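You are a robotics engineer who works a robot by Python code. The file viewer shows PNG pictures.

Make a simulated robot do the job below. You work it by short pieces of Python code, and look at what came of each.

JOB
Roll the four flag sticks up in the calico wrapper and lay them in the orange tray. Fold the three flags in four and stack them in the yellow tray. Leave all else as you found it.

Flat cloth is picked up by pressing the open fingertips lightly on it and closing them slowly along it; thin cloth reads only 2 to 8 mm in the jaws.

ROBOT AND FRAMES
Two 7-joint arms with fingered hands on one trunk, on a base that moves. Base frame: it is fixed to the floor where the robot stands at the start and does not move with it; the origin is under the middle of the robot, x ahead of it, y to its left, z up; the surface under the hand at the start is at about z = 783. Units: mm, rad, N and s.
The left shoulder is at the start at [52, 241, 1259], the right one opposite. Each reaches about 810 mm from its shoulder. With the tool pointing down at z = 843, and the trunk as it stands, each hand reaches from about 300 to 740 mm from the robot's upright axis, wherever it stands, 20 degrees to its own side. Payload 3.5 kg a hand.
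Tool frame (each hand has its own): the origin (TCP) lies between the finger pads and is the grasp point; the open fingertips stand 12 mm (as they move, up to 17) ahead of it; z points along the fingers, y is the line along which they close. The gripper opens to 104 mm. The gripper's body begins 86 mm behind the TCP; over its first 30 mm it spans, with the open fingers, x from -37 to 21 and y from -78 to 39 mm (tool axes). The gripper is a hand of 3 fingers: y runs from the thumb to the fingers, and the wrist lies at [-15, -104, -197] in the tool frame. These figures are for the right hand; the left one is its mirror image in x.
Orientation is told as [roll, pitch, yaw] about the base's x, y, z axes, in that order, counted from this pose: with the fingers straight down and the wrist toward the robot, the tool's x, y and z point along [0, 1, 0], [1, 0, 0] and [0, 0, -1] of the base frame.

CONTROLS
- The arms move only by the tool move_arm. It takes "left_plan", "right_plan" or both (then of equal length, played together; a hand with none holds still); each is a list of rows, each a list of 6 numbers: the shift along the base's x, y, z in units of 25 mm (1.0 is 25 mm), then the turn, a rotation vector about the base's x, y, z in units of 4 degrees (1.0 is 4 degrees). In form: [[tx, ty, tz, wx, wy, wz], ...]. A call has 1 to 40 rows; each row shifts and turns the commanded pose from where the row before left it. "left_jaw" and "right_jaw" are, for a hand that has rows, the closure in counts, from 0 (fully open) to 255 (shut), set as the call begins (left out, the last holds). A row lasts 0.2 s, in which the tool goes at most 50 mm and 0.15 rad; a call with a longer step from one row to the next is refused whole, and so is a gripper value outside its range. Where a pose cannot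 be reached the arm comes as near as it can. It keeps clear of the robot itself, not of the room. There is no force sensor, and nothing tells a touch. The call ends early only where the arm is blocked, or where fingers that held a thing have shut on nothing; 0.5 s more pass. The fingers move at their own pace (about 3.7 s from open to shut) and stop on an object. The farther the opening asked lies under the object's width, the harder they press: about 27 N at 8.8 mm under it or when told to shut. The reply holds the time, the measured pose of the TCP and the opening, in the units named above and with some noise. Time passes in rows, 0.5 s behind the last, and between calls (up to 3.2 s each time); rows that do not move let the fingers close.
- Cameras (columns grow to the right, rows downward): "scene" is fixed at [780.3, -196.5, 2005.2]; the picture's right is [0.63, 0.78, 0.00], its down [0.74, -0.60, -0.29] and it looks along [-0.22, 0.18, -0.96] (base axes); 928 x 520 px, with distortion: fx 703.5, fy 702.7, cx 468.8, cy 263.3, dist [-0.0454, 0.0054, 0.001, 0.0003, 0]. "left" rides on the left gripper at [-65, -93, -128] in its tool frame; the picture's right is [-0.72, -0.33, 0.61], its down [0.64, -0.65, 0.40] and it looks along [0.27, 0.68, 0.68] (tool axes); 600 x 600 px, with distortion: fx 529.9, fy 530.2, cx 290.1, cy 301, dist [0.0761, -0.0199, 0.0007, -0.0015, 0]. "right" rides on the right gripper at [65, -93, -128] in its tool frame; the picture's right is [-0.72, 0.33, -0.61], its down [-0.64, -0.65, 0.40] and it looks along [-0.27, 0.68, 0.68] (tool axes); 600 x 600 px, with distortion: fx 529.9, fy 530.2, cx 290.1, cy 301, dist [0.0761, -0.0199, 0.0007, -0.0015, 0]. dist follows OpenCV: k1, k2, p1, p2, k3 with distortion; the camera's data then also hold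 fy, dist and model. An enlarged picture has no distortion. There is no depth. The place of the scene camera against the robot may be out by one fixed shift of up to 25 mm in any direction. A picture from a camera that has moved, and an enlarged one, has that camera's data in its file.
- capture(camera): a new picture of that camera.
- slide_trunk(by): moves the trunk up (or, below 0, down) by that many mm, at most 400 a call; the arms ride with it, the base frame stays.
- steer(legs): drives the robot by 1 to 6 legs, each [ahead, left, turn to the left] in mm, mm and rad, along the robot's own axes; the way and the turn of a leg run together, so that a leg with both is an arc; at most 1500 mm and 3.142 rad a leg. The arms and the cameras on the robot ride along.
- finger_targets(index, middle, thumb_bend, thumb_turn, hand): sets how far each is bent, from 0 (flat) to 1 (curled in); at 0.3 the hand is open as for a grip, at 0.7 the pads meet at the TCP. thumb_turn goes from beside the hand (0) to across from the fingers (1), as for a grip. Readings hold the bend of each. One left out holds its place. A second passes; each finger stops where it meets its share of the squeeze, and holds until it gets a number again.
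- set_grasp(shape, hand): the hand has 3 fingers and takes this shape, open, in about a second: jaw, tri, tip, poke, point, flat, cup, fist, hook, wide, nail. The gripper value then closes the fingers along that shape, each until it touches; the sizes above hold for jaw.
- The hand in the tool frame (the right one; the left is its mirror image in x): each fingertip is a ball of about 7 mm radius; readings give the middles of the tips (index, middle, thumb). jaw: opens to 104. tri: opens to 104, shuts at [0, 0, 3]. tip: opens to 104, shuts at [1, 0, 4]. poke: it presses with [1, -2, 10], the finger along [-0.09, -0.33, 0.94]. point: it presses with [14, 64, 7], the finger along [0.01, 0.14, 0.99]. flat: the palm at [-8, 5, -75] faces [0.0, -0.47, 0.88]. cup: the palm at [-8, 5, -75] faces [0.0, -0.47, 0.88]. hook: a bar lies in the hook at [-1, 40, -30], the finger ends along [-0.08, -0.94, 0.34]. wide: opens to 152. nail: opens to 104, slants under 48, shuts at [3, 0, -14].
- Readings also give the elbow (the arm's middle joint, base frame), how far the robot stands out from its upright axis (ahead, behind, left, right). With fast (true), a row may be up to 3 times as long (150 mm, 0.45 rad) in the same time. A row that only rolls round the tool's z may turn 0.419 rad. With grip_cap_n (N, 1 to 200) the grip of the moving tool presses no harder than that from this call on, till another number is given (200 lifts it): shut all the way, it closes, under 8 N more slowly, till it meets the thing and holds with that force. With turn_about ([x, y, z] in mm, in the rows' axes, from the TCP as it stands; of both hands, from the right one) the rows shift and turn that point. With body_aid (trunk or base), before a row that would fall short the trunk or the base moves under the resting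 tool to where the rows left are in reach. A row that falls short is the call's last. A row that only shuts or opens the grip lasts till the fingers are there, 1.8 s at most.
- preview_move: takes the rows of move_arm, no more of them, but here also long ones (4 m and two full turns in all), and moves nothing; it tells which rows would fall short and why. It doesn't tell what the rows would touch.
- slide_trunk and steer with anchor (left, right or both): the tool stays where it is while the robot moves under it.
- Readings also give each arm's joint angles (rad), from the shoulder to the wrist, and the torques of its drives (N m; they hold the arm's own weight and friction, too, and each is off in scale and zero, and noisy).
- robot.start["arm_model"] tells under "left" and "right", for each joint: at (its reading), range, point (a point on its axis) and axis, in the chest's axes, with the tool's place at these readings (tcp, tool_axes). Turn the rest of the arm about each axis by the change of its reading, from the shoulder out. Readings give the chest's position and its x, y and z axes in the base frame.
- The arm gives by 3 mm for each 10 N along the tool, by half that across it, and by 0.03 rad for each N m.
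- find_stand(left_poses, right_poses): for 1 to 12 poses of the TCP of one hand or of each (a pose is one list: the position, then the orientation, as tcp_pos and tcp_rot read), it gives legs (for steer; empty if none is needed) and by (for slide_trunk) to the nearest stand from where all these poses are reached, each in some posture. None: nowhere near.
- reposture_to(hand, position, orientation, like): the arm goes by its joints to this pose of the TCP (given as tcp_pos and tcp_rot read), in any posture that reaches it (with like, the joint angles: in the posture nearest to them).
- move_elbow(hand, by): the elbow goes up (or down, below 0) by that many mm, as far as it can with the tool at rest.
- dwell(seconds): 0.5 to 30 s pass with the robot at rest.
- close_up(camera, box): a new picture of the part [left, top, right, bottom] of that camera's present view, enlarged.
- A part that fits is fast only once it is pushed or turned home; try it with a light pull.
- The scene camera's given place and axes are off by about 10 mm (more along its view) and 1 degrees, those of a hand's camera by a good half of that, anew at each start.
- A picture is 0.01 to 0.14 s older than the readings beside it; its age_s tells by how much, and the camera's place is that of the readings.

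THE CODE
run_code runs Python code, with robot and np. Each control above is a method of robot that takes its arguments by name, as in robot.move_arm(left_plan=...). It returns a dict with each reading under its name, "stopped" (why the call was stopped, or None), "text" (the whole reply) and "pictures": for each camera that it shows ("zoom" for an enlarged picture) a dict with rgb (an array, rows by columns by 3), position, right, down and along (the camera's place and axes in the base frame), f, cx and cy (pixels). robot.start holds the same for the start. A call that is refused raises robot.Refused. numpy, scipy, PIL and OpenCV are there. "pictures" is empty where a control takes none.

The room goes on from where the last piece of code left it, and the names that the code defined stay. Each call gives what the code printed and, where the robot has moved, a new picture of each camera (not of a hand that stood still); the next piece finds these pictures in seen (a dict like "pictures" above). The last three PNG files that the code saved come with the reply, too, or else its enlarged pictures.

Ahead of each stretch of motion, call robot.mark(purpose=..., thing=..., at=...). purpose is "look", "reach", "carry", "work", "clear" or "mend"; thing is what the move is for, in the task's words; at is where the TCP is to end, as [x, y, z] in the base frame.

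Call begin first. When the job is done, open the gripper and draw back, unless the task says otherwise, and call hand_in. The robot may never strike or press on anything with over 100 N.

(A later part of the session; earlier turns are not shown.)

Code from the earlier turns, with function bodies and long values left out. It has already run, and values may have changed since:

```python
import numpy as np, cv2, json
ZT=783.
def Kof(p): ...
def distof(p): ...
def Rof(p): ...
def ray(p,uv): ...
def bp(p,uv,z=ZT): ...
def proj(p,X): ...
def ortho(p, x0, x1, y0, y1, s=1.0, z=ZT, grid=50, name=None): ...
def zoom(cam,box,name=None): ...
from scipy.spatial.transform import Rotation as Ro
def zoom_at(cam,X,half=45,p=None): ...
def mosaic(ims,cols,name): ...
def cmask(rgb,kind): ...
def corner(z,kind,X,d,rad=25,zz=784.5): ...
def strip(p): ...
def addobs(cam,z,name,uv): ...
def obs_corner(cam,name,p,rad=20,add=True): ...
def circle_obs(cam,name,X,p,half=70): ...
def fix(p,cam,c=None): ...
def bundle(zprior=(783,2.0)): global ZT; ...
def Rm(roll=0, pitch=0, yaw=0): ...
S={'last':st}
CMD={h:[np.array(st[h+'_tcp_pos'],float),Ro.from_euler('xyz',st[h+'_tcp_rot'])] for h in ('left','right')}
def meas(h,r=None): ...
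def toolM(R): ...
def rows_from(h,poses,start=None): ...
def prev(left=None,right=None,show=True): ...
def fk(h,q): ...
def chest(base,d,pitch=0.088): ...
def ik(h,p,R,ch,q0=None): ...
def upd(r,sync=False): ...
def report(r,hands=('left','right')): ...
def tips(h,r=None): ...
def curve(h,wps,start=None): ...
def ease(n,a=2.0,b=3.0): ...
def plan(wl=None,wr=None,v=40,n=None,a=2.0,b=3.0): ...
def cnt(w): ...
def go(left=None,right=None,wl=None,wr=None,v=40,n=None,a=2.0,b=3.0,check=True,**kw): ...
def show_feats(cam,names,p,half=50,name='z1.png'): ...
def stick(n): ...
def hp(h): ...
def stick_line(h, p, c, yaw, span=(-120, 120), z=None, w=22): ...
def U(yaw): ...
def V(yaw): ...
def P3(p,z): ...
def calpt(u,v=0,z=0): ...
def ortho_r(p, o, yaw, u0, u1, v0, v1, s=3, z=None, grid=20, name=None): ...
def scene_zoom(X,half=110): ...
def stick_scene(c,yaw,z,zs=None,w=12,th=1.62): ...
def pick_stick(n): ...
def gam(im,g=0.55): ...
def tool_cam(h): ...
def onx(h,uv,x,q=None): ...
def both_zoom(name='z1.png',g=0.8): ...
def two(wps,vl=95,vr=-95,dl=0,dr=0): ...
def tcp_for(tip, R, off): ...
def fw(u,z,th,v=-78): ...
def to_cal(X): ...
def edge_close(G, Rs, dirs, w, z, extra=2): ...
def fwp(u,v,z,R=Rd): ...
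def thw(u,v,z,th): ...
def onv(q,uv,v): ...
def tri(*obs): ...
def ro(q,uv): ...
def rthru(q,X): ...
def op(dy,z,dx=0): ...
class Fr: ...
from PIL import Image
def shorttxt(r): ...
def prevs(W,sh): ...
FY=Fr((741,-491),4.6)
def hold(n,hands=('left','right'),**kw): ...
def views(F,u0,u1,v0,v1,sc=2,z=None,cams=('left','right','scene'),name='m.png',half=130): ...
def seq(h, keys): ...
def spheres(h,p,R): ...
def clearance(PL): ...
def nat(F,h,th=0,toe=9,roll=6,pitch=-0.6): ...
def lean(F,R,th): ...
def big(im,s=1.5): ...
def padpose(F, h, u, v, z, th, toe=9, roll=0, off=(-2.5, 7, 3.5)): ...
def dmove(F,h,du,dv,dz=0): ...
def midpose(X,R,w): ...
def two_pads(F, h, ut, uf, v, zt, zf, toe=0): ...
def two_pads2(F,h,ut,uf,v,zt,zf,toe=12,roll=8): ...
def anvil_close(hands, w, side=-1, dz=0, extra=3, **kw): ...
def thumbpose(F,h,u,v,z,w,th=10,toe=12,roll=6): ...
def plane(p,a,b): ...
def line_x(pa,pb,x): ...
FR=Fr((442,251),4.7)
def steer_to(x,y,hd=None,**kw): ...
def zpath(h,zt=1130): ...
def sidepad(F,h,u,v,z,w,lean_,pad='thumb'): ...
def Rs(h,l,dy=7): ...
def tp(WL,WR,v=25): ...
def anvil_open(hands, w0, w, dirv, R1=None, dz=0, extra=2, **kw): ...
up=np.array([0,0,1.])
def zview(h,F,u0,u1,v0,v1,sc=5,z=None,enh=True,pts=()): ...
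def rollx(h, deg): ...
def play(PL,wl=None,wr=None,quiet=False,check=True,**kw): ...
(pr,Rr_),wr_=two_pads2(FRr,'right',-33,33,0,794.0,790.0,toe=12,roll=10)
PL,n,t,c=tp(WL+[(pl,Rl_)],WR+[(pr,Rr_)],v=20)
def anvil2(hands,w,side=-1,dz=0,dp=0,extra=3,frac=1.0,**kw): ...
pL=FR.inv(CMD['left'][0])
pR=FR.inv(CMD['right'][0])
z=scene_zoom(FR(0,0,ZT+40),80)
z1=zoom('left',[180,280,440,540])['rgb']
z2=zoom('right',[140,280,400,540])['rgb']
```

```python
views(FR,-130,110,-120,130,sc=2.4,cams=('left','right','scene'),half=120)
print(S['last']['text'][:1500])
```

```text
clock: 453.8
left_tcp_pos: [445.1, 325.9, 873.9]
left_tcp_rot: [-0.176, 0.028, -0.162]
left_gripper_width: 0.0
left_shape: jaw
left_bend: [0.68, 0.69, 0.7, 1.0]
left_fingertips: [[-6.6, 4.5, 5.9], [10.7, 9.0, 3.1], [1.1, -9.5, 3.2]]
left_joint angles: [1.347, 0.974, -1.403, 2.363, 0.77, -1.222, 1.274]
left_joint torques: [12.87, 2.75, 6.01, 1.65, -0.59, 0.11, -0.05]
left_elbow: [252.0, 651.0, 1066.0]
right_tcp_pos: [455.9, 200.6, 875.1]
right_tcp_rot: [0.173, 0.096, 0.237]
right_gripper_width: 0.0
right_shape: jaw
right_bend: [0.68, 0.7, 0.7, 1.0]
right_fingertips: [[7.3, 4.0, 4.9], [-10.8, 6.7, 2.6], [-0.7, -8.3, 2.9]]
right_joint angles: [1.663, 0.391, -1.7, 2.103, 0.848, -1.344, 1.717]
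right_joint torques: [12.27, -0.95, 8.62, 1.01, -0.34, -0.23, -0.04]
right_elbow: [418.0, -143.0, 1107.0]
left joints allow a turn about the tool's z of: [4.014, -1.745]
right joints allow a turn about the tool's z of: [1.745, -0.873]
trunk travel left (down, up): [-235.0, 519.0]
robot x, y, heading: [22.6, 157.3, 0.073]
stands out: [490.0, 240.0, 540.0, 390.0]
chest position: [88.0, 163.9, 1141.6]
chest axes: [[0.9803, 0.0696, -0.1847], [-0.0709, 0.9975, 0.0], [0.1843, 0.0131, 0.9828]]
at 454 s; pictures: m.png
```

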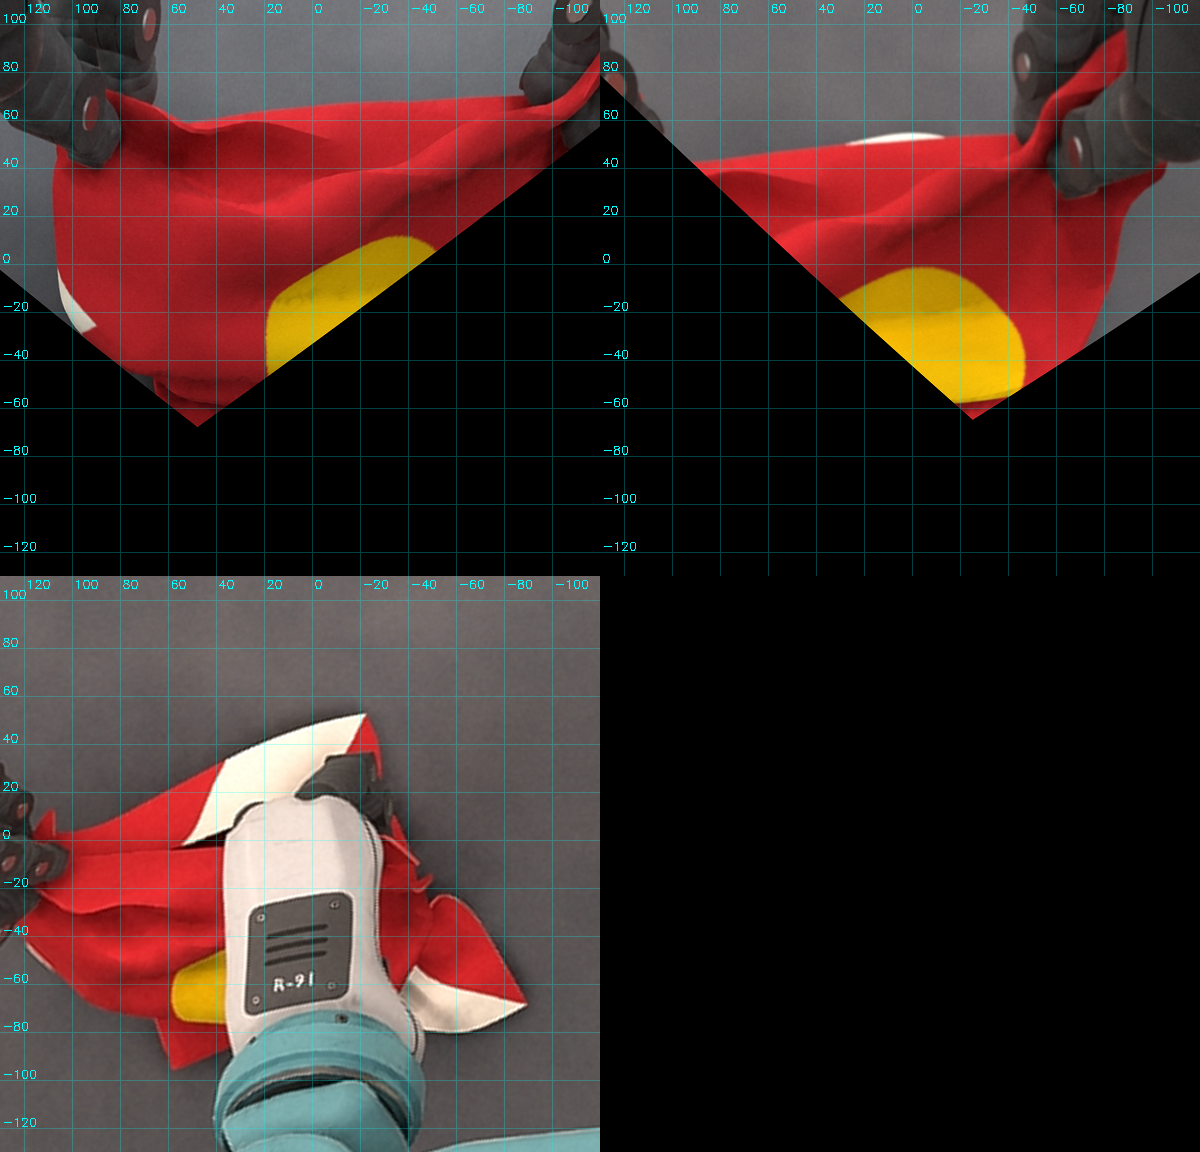

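```python
robot.mark(purpose='mend',thing='red flag',at=[float(x) for x in FR(-2,-2,800)])
FRe=Fr(FR(0,0,0)[:2],4.7+6)
RL1=nat(FRe,'left',0,12,10,0); RR1=nat(FRe,'right',0,12,10,0)
RL2=nat(FRe,'left',-14,12,10,0); RR2=nat(FRe,'right',-16,12,10,0)
WL=[(FR(6,97,ZT+68),RL2),(FR(0,112,ZT+40),RL2),(FR(2,117,ZT+22),RL1)]
WR=[(FR(-14,-24,ZT+66),RR2),(FR(-20,-7,ZT+38),RR2),(FR(-2,-2,ZT+22),RR1)]
PL,n,t,c=tp(WL,WR,v=14); print(n,t,clearance(PL),[round(np.linalg.norm(a[0]-b[0])) for a,b in zip(PL['left'],PL['right'])])
if c>=8 and t=='OK':
    play(PL)
    z=scene_zoom(FR(0,20,ZT+10),80); Image.fromarray(z['rgb']).save('a.png')
    views(FR,-110,110,-100,150,sc=2.4,cams=('left','right','scene'),half=120)
```

```text
18 OK [36, 35, 34, 34, 33, 32, 31, 32, 32, 32, 34, 34, 33, 33, 33, 33, 33, 33] [126, 125, 124, 123, 122, 120, 118, 119, 118, 118, 119, 119, 119, 119, 119, 119, 119, 119]
left t=457.7 [433.7 367.  804.7] rpy [-9.9  0.2 -1.7] err [-0.7 -0.8 -0.7] w 0.0 tips [[438.0, 359.4, 800.0], [443.0, 376.7, 799.8], [424.2, 367.8, 801.4]] elbow [211.0, 667.0, 1043.0]
right t=457.7 [440.7 248.3 805.1] rpy [ 9.7 -0.2 22.5] err [ 0.5 -0.5 -0.3] w 0.0 tips [[441.3, 257.2, 801.5], [450.8, 241.4, 800.7], [433.1, 244.9, 802.1]] elbow [416.0, -104.0, 1058.0]
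at 459 s; pictures: scene, right, left, a.png, m.png
```

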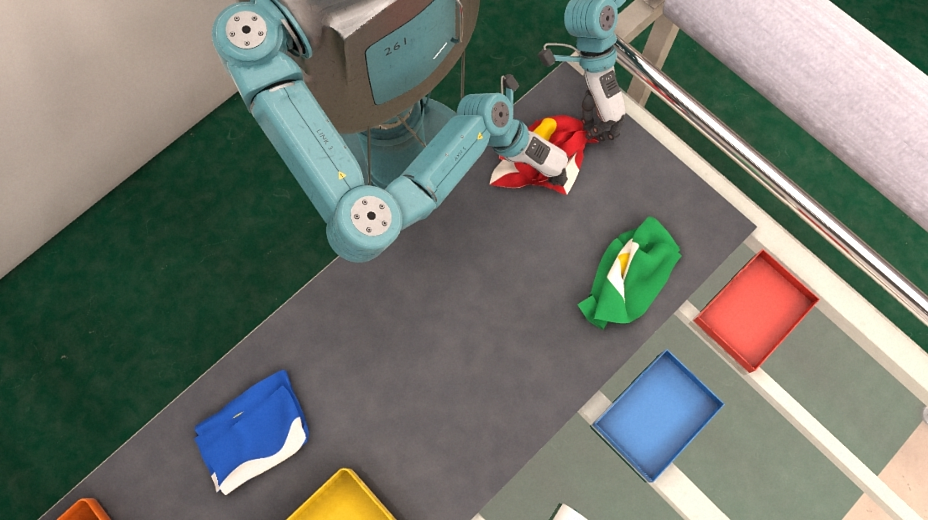

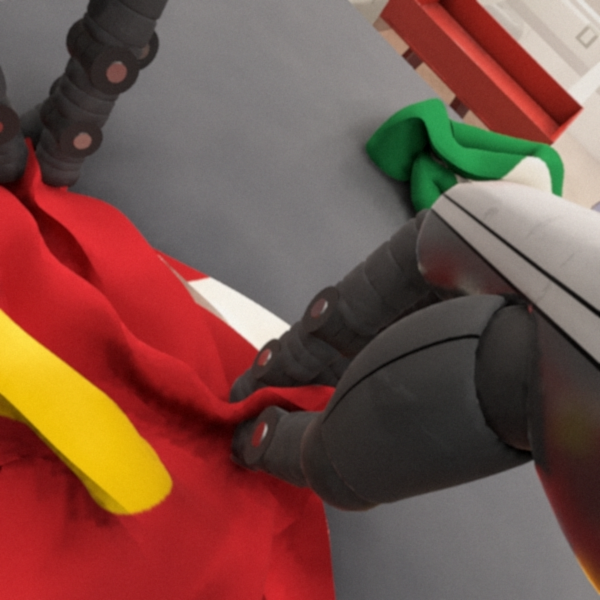

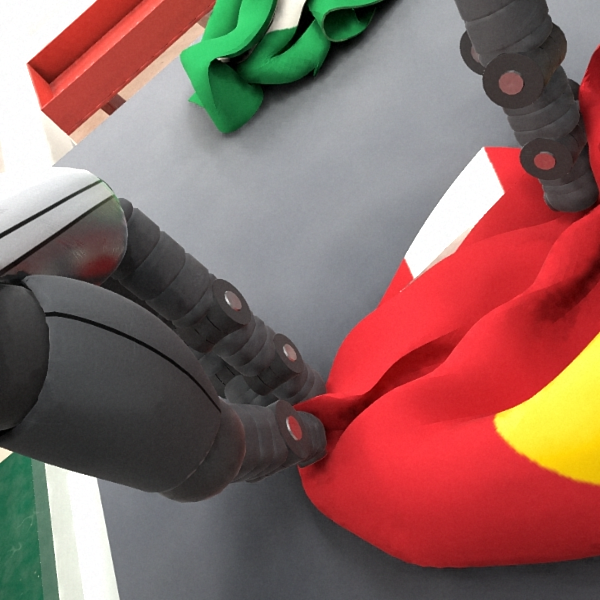

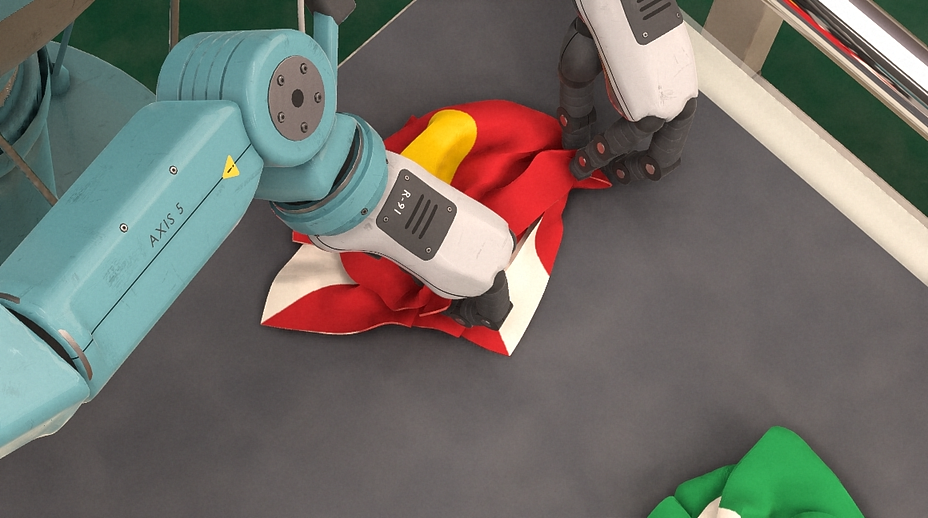

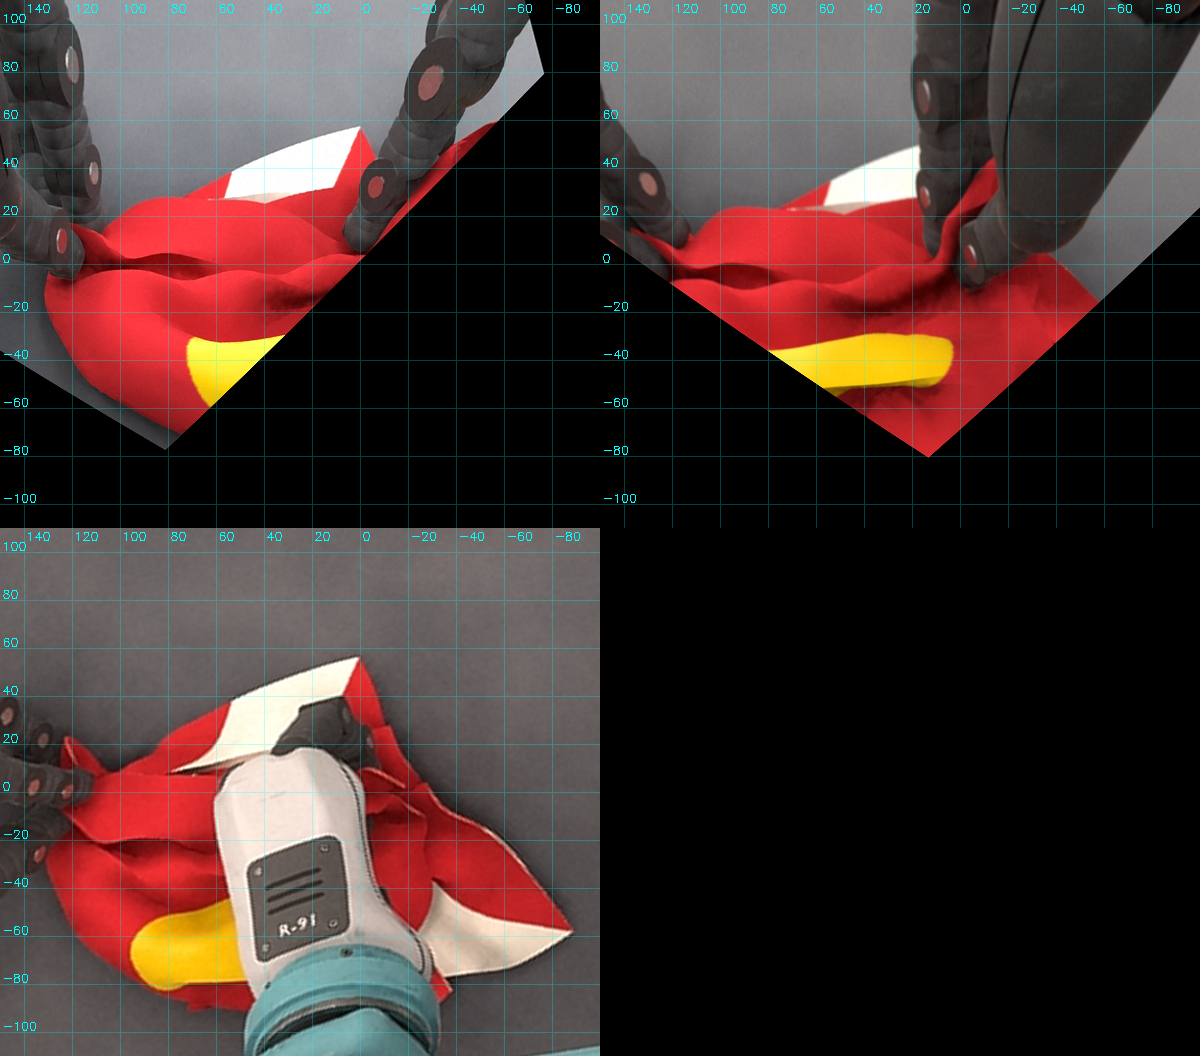

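```python
FRq=Fr(FR(-6,7,0)[:2],4.7+8)   # thumb at the origin, middle finger along u
def thumb_at(F,h,zt,w,pit,toe=10,roll=8,u=0,v=0):
    R=nat(F,h,0,toe,roll,pit); return (tcp_for(F(u,v,zt),R,(0,-(w/2+7.3),3.2)),R)
k0=thumb_at(FRq,'right',801,0,-4); k1=thumb_at(FRq,'right',792.6,0,-6); k2=thumb_at(FRq,'right',792.4,53,-5); k3=thumb_at(FRq,'right',792.2,53,0.3)
A=seq('right',[(2,*k0),(2,*k1)]); print(clearance({'right':A+[k2,k3]}))
play({'right':A})
play({'right':seq('right',[(9,*k2),(2,*k2),(2,*k3)])},wr=53)
print(np.round([FR.inv(t) for t in tips('right')],1),S['last']['right_fingertips'],S['last']['right_joint torques'])
z=scene_zoom(FR(0,20,ZT+10),80); Image.fromarray(z['rgb']).save('a.png')
```

```text
[27, 22, 25, 27, 15, 13]
right t=463.4 [442.  259.6 797.6] rpy [ 8.1 -6.3 22.5] err [-0.  -0.1  1.1] w 0.0 tips [[443.0, 268.6, 794.2], [452.5, 252.8, 794.3], [434.8, 256.3, 793.7]] elbow [413.0, -91.0, 1044.0]
right t=466.6 [467.1 269.6 796.1] rpy [ 7.9 -0.3 22.6] err [ 0.3 -0.5  0.9] w 50.8 tips [[494.8, 288.3, 793.0], [501.8, 272.2, 790.7], [438.2, 257.4, 791.8]] elbow [418.0, -79.0, 1058.0]
[[ 55.6  32.8 793. ]
 [ 61.3  16.2 790.7]
 [ -3.3   6.7 791.8]] [[6.1, 32.7, 4.1], [-11.6, 33.0, 4.0], [-0.7, -31.4, 4.1]] [10.62, -1.61, 6.53, 1.64, -0.11, 0.05, 0.04]
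at 467 s; pictures: scene, right, a.png
```

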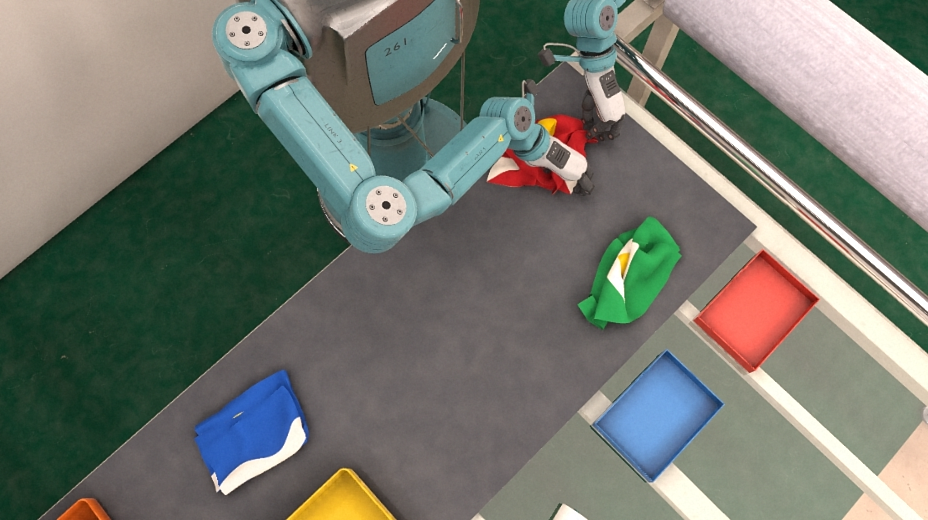

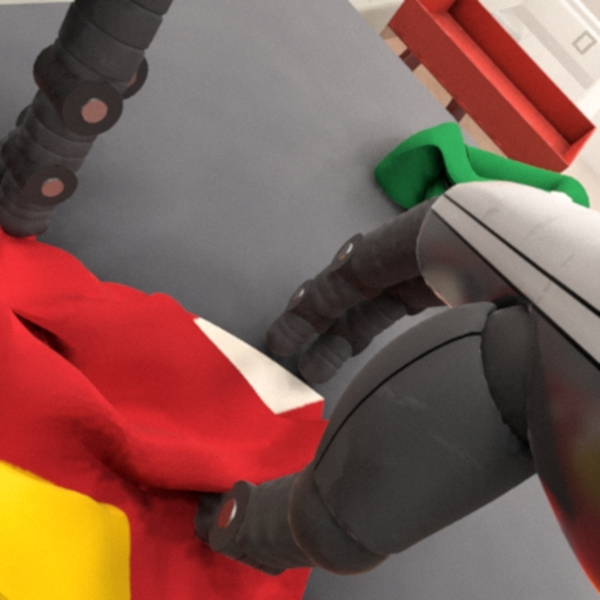

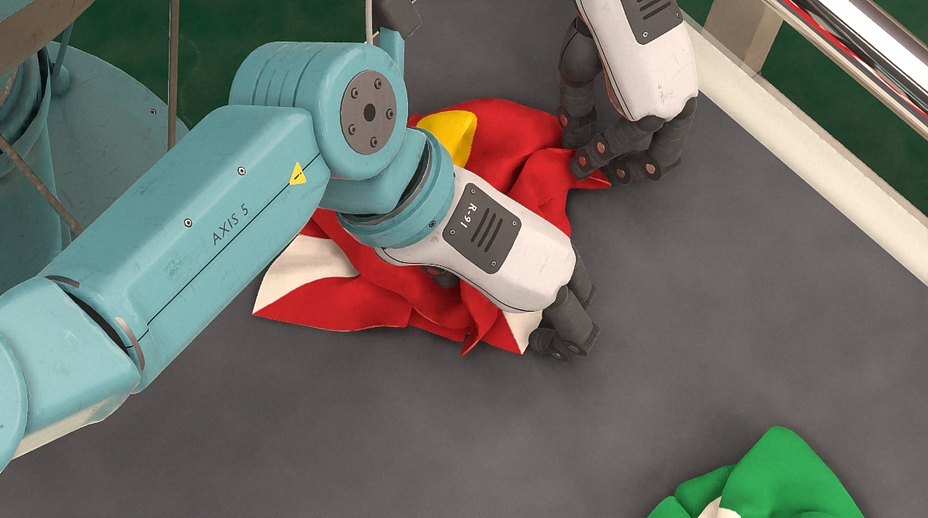

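```python
play({'right':seq('right',[(2,CMD['right'][0]-1.8*up,CMD['right'][1])])})
print(S['last']['right_fingertips'],S['last']['right_joint torques'],S['last']['right_bend'])
```

```text
right t=467.6 [467.5 269.6 795.5] rpy [ 7.9 -0.5 22.5] err [ 0.7 -0.5  2.1] w 52.8 tips [[495.2, 288.2, 792.6], [502.1, 272.8, 791.5], [435.3, 256.8, 792.2]] elbow [418.0, -79.0, 1057.0]
[[6.1, 32.7, 4.1], [-10.8, 33.1, 2.8], [0.1, -34.7, 3.0]] [8.94, -1.73, 5.76, 2.33, 0.19, 0.16, 0.07] [0.5, 0.5, 0.5, 1.0]
at 468 s; pictures: scene
```

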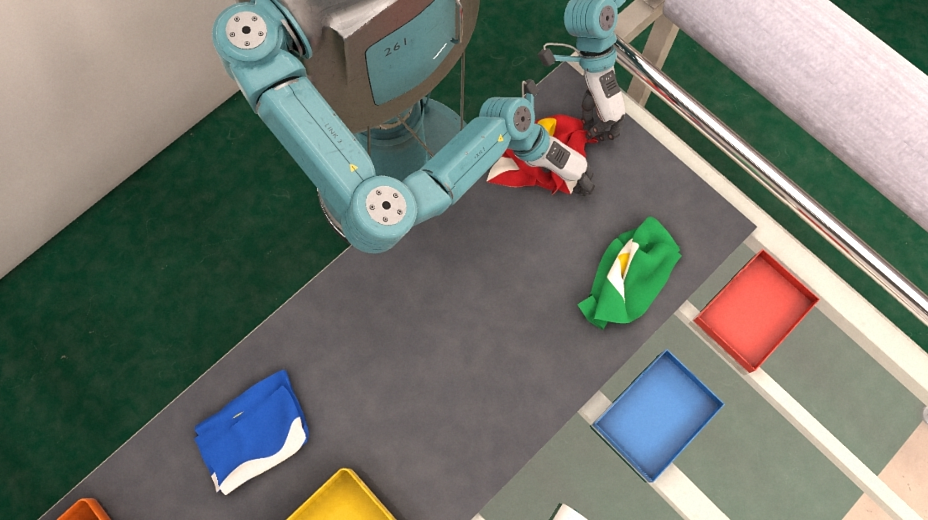

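```python
anvil2(('right',),53,-1,dz=0,dp=0)
print(S['last']['right_fingertips'])
z2=zoom('right',[140,280,400,540])['rgb']; z1=zoom('left',[400,60,600,260])['rgb']
mosaic([gam(z1,.9),gam(z2,.9)],2,'c.png')
z=scene_zoom(FR(0,20,ZT+10),50); Image.fromarray(z['rgb']).save('a.png')
```

```text
right t=470.5 [447.  261.6 796.7] rpy [ 7.8 -0.4 22.5] err [1.9 0.5 3.3] w 0.0 tips [[449.0, 270.1, 793.2], [455.1, 253.3, 790.5], [434.2, 256.7, 794.2]] elbow [416.0, -85.0, 1053.0]
[[6.5, 5.1, 4.5], [-11.5, 4.3, 4.7], [0.0, -13.7, 2.4]]
at 471 s; pictures: scene, right, c.png, a.png
```

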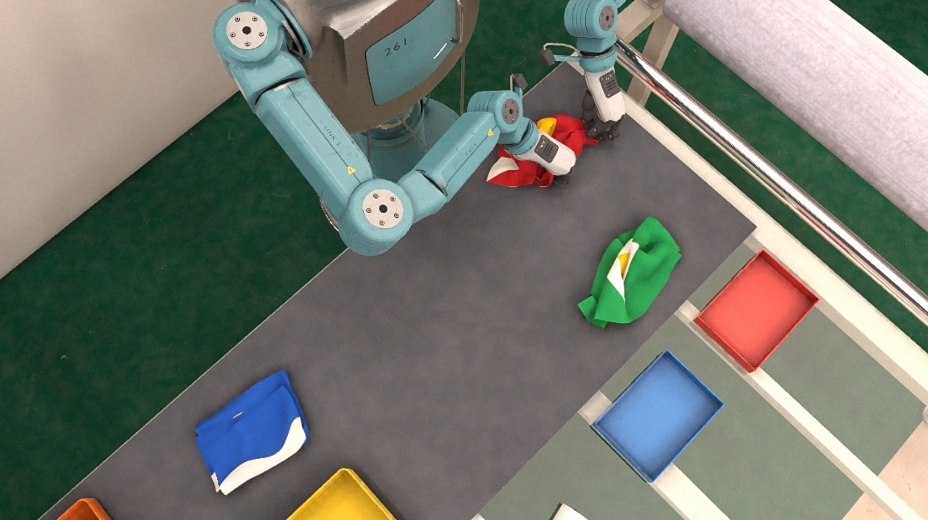

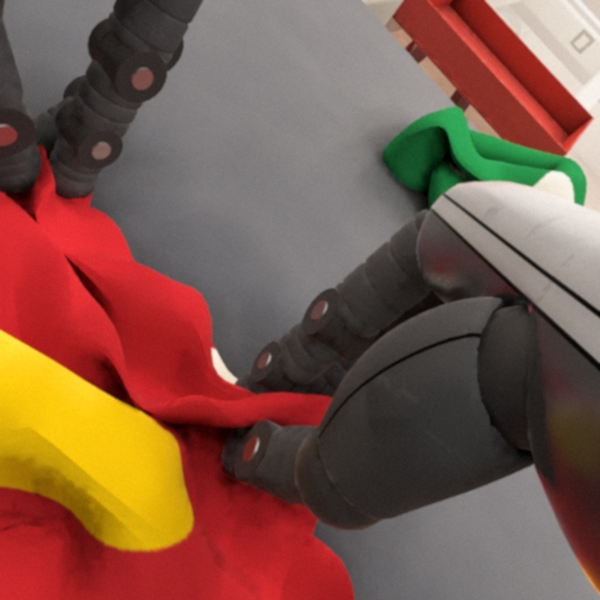

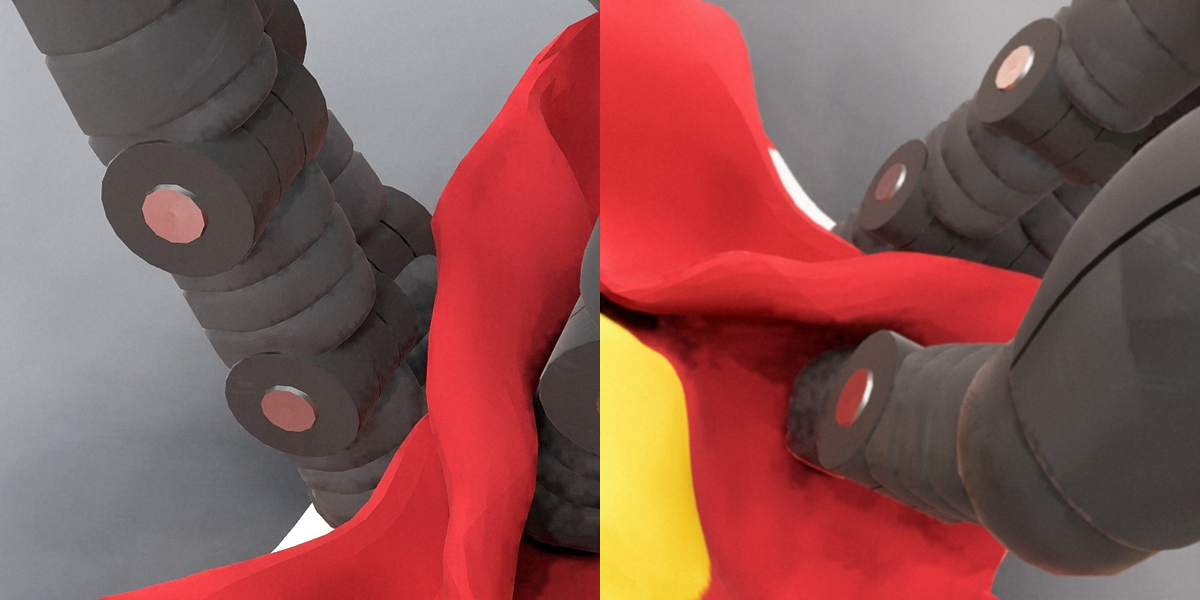

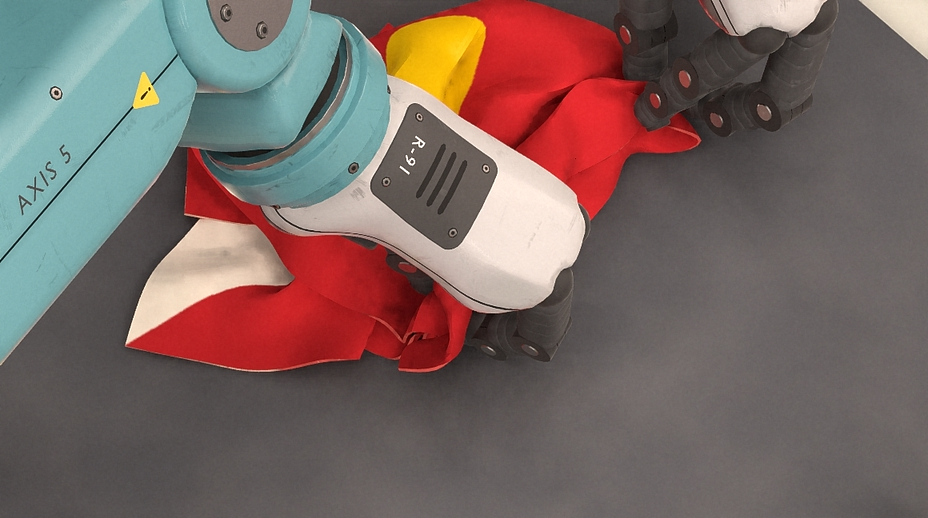

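```python
robot.mark(purpose='carry',thing='red flag',at=[float(x) for x in FR(10,120,1020)])
pL=FR.inv(CMD['left'][0]); pR=FR.inv(CMD['right'][0]); print(pL,pR)
go([FR(8,118,875)],[FR(8,4,875)],v=14)
print(S['last']['right_fingertips'])
z=scene_zoom(FR(0,30,ZT+40),80); Image.fromarray(z['rgb']).save('a.png')
```

```text
[  2.        117.        805.3715473] [  3.94884336   9.76430233 793.3918388 ]
left t=473.3 [439.8 368.8 874.1] rpy [-9.9  0.2 -1.7] err [-0.5 -0.5 -0.9] w 0.0 tips [[444.1, 361.2, 869.4], [449.1, 378.5, 869.2], [430.3, 369.6, 870.8]] elbow [216.0, 673.0, 1071.0]
right t=473.3 [449.5 255.1 874. ] rpy [ 7.7  0.  22.5] err [-0.1 -0.5 -1. ] w 0.0 tips [[448.8, 261.9, 870.3], [457.0, 246.4, 867.5], [436.7, 250.1, 869.6]] elbow [425.0, -95.0, 1103.0]
[[6.0, 2.0, 4.5], [-11.7, 3.6, 5.0], [-0.3, -13.7, 4.4]]
at 473 s; pictures: scene, right, left, a.png
```

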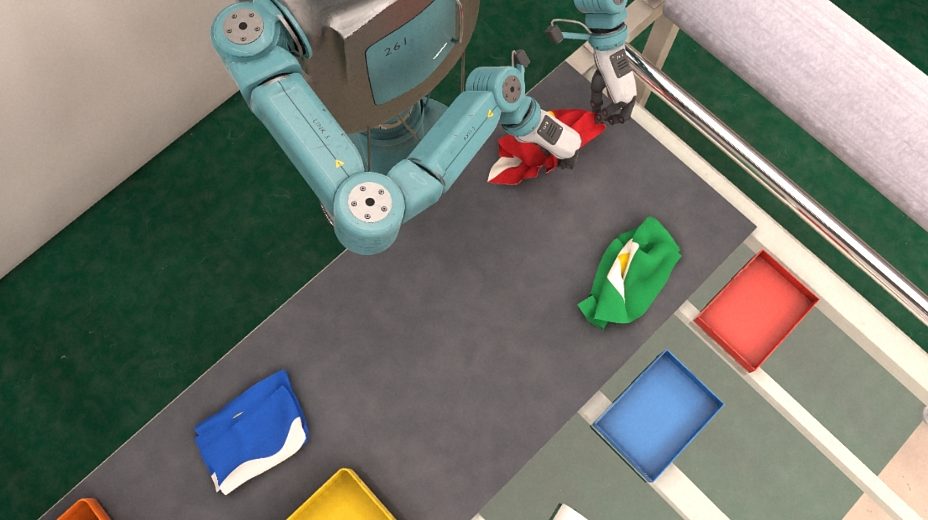

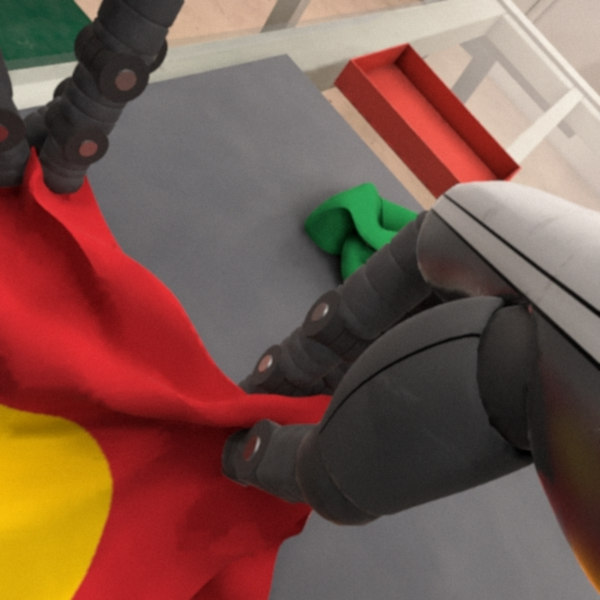

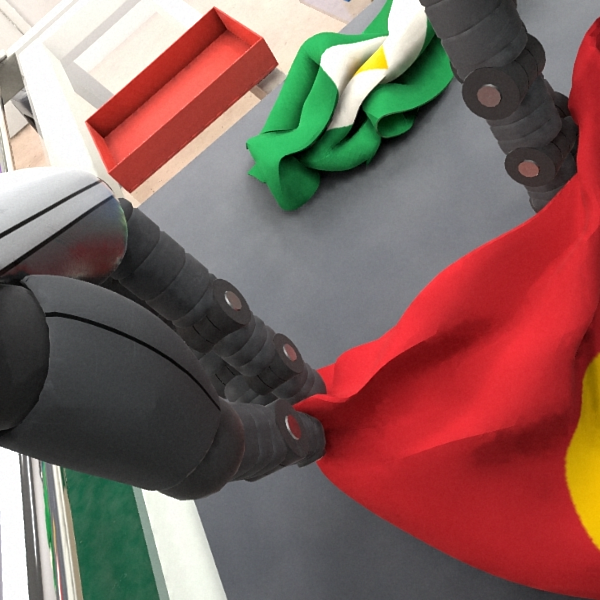

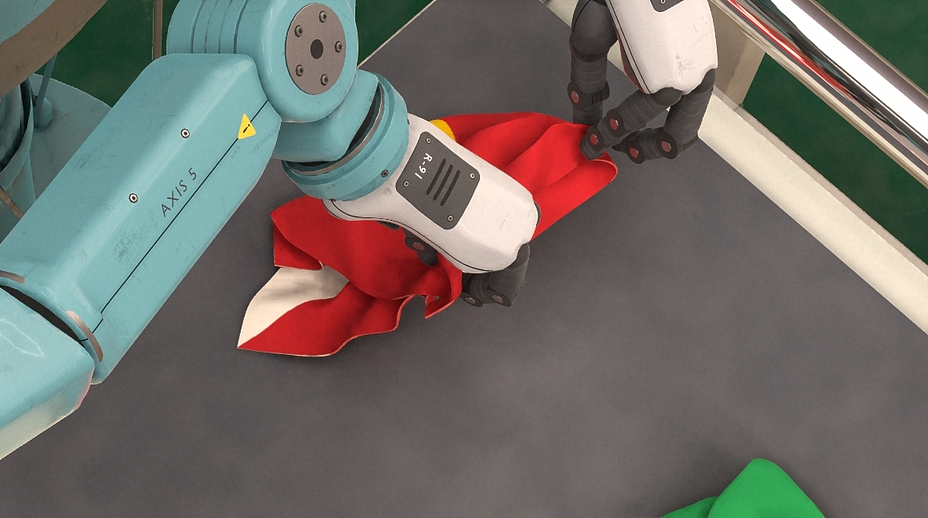

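```python
bx,by,bh=S['last']['robot x, y, heading']; FO=Fr((bx,by),np.degrees(bh))
RL1=nat(FO,'left',0,10,9,0); RR1=nat(FO,'right',0,10,9,0)
WL=[(FR(15,95,960),RL1),(FO(475,31,1030),RL1)]; WR=[(FR(15,-20,960),RR1),(FO(475,-85,1030),RR1)]
PL,n,t,c=tp(WL,WR,v=26); print(n,t,clearance(PL))
robot.mark(purpose='carry',thing='red flag',at=[float(x) for x in FY(-20,70,805)])
if c>=8 and t=='OK':
    play(PL)
    z=scene_zoom(FO(475,-27,920),90); Image.fromarray(z['rgb']).save('a.png')
```

```text
12 OK [22, 20, 18, 16, 16, 17, 17, 17, 17, 17, 17, 17]
left t=476.4 [ 493.7  222.  1029.1] rpy [-9.1 -0.1 -6. ] err [-0.4 -0.9 -0.9] w 0.0 tips [[497.4, 214.1, 1024.3], [503.7, 231.1, 1024.4], [484.3, 223.6, 1025.7]] elbow [359.0, 546.0, 1144.0]
right t=476.4 [ 501.8  106.4 1029.1] rpy [ 8.8 -0.1 14. ] err [-0.7 -0.8 -0.9] w 0.0 tips [[502.1, 113.3, 1025.6], [507.9, 96.8, 1022.4], [488.4, 103.5, 1024.7]] elbow [378.0, -236.0, 1174.0]
at 477 s; pictures: scene, right, left, a.png
```

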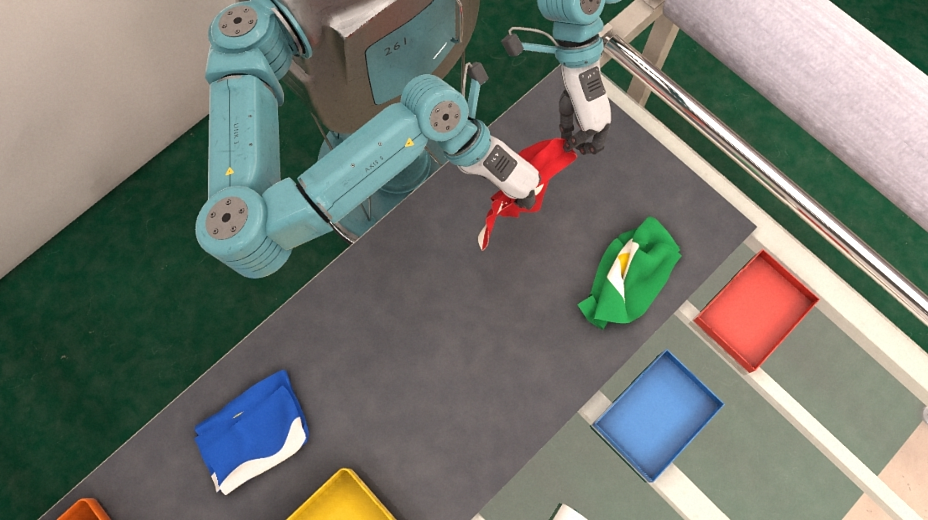

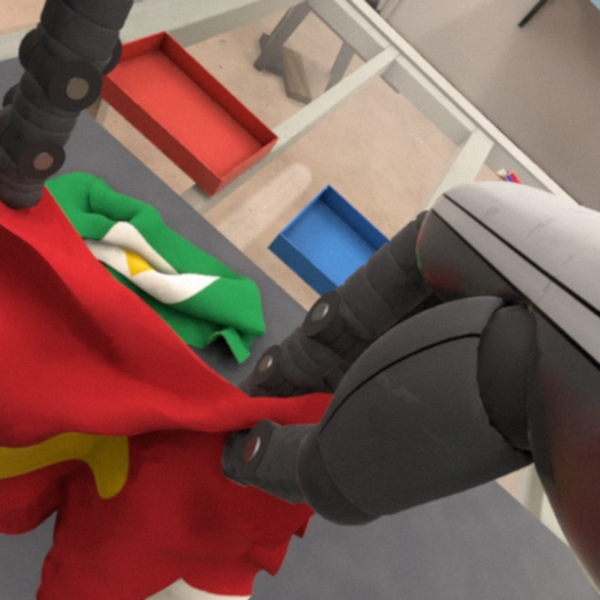

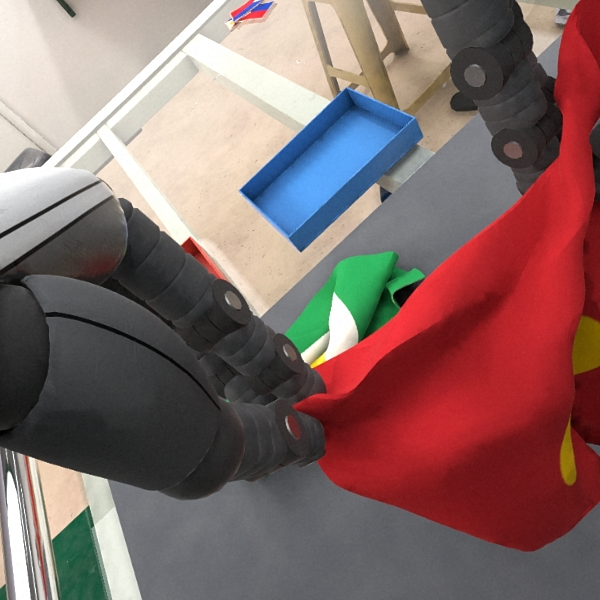

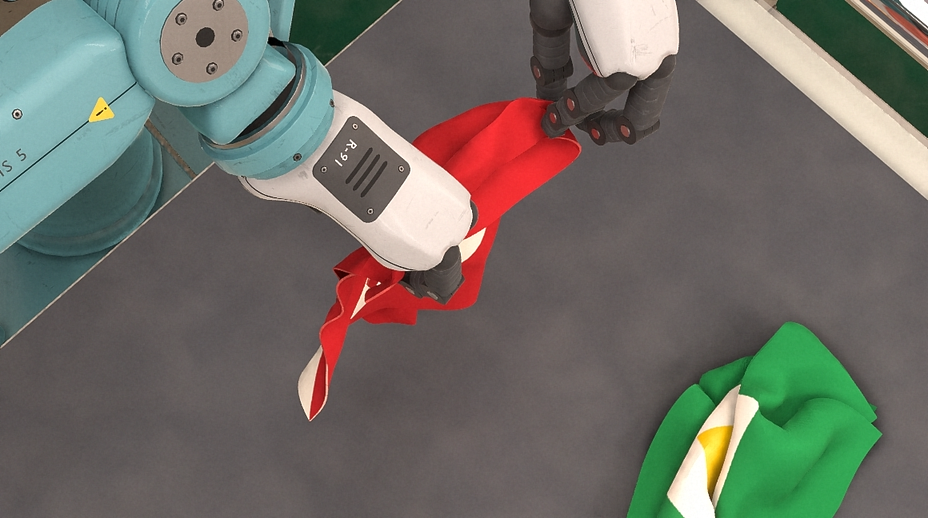

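```python
z1=zoom('left',[300,300,600,600])['rgb']; z2=zoom('right',[0,280,320,600])['rgb']
mosaic([gam(z1,.7),gam(z2,.7)],2,'c.png')
z=scene_zoom(FO(470,-70,900),55); Image.fromarray(gam(z['rgb'],.8)).save('a.png')
```

```text
at 477 s; pictures: c.png, a.png
```

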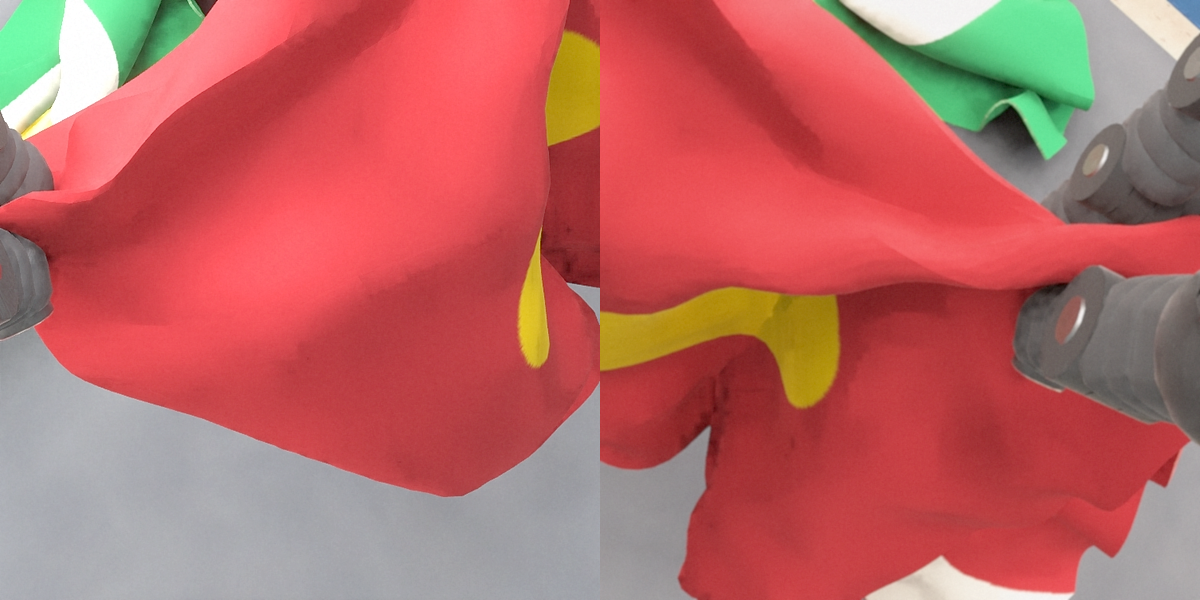

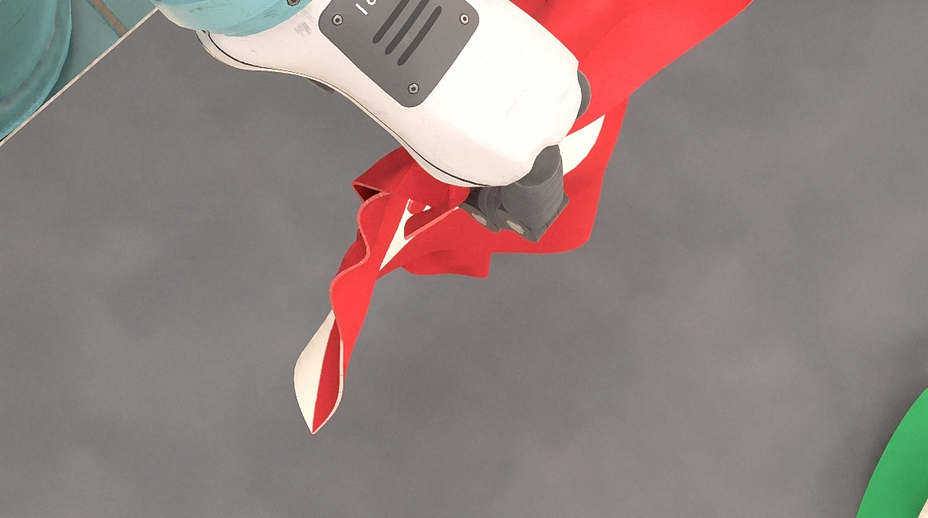

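```python
r=steer_to(47,-140,0.075)
bx,by,bh=r['robot x, y, heading']; FO=Fr((bx,by),np.degrees(bh)); FM=Fr(FO(425,0,0)[:2],4.4)
print(FM.c, FM.inv(CMD['left'][0]),FM.inv(CMD['right'][0]))
z=scene_zoom(FO(470,-50,900),90); Image.fromarray(gam(z['rgb'],.8)).save('a.png')
```

```text
leg [   2.65 -298.29    0.  ] -> [47.0, -140.9, 0.073] None
left t=479.5 [ 517.5  -76.5 1029.4] rpy [-9.1 -0.2 -5.9] err [0. 0. 0.] w 0.0 tips [[521.2, -84.4, 1024.6], [527.5, -67.4, 1024.7], [508.1, -74.9, 1026.0]] elbow [382.0, 247.0, 1144.0]
right t=479.5 [ 526.7 -192.4 1029.2] rpy [ 8.7 -0.1 14.1] err [0. 0. 0.] w 0.0 tips [[527.0, -185.5, 1025.7], [532.8, -202.0, 1022.5], [513.3, -195.4, 1024.8]] elbow [404.0, -535.0, 1174.0]
[ 470.8680903  -109.90254803    0.        ] [  49.05708493   29.72654765 1029.4       ] [  49.33823489  -86.53768139 1029.2       ]
at 480 s; pictures: scene, right, left, a.png
```

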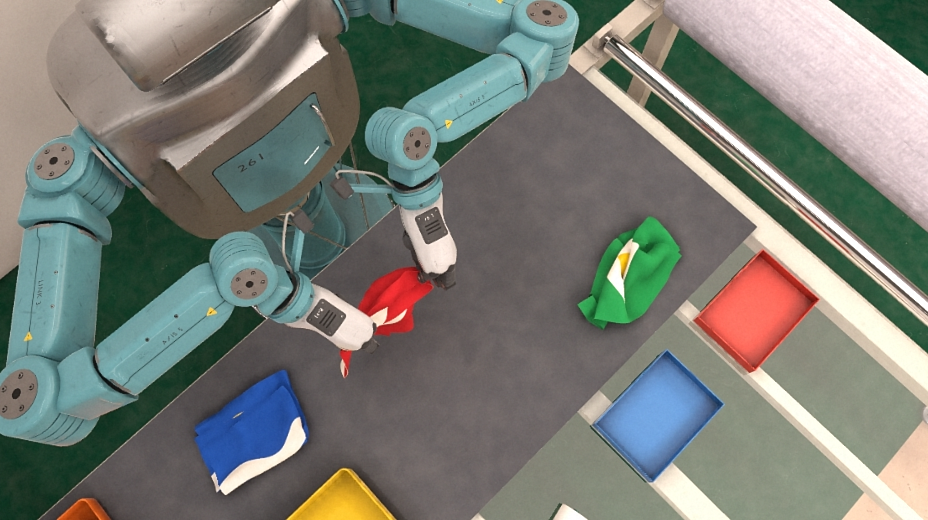

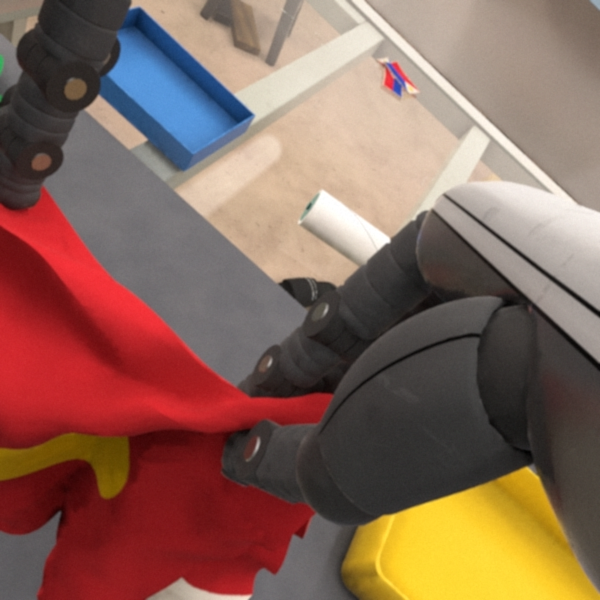

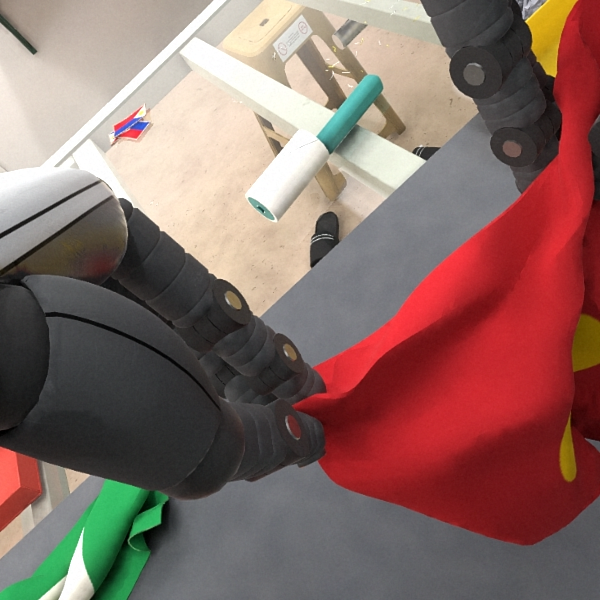

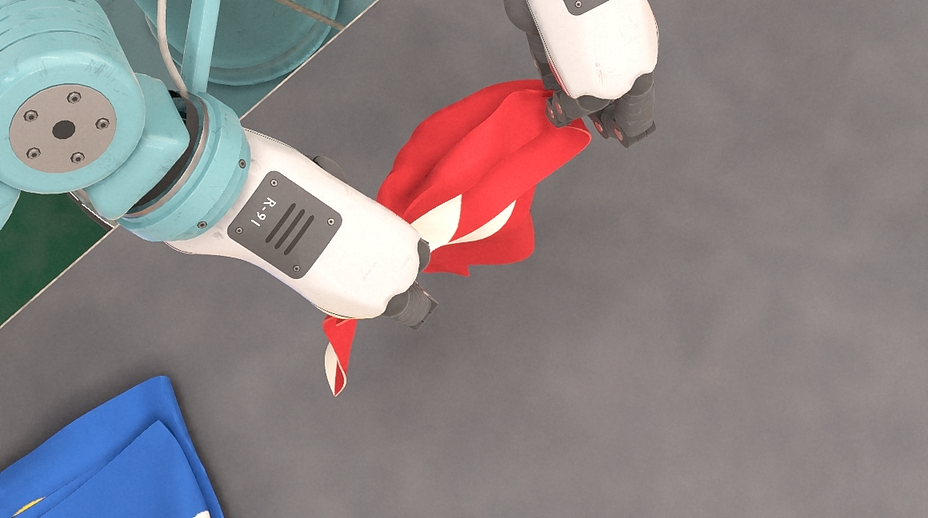

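```python
ps=fix(hp('scene'),'scene'); o=np.array(ps['position']); sh=np.array([24.4,-298.2,0])
for a,b in (((484,250),(345,377)),((540,210),(412,328)),((519,217),(388,335))):
    X,e=tri((o+sh,ray(ps,[a])[0]),(o,ray(ps,[b])[0])); print(FM.inv(X).round(),round(e,1))
```

```text
[  55. -151.  904.] 0.8
[ 60. -20. 860.] 0.5
[ 43. -57. 864.] 1.8
at 480 s; pictures: none, as the robot has not moved
```

```python
robot.mark(purpose='mend',thing='red flag',at=[float(x) for x in FM(5,90,806)])
def NP(F,u,v,z,th,sp=116,toe=10,roll=9):
    return (F(u,v+sp/2,z),nat(F,'left',th,toe,roll,0)),(F(u,v-sp/2,z),nat(F,'right',th,toe,roll,0))
K=[NP(FM,170,15,1000,0),NP(FM,215,32,955,0),NP(FM,165,32,905,5),NP(FM,85,32,850,10),NP(FM,10,32,812,10)]
PL,n,t,c=tp([k[0] for k in K],[k[1] for k in K],v=26); print(n,t,c)
if c>=8 and t=='OK':
    play(PL)
    z=scene_zoom(FM(80,10,ZT+10),90); Image.fromarray(z['rgb']).save('a.png')
    views(FM,-60,240,-150,150,sc=2,cams=('left','right','scene'),half=130)
```

```text
20 OK 17
left t=484.8 [473.4 -19.7 812. ] rpy [-7.2 -9.6 -5.7] err [-0.5 -0.3  0. ] w 0.0 tips [[477.9, -27.5, 807.8], [484.0, -10.5, 809.1], [464.7, -18.1, 807.1]] elbow [292.0, 308.0, 1000.0]
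right t=484.8 [ 483.1 -135.1  812.2] rpy [ 7.1 -9.9 14.6] err [ 0.3 -0.   0.2] w 0.0 tips [[483.9, -127.3, 809.3], [490.4, -144.6, 806.5], [470.7, -138.1, 805.5]] elbow [411.0, -480.0, 1025.0]
at 485 s; pictures: scene, right, left, a.png, m.png
```

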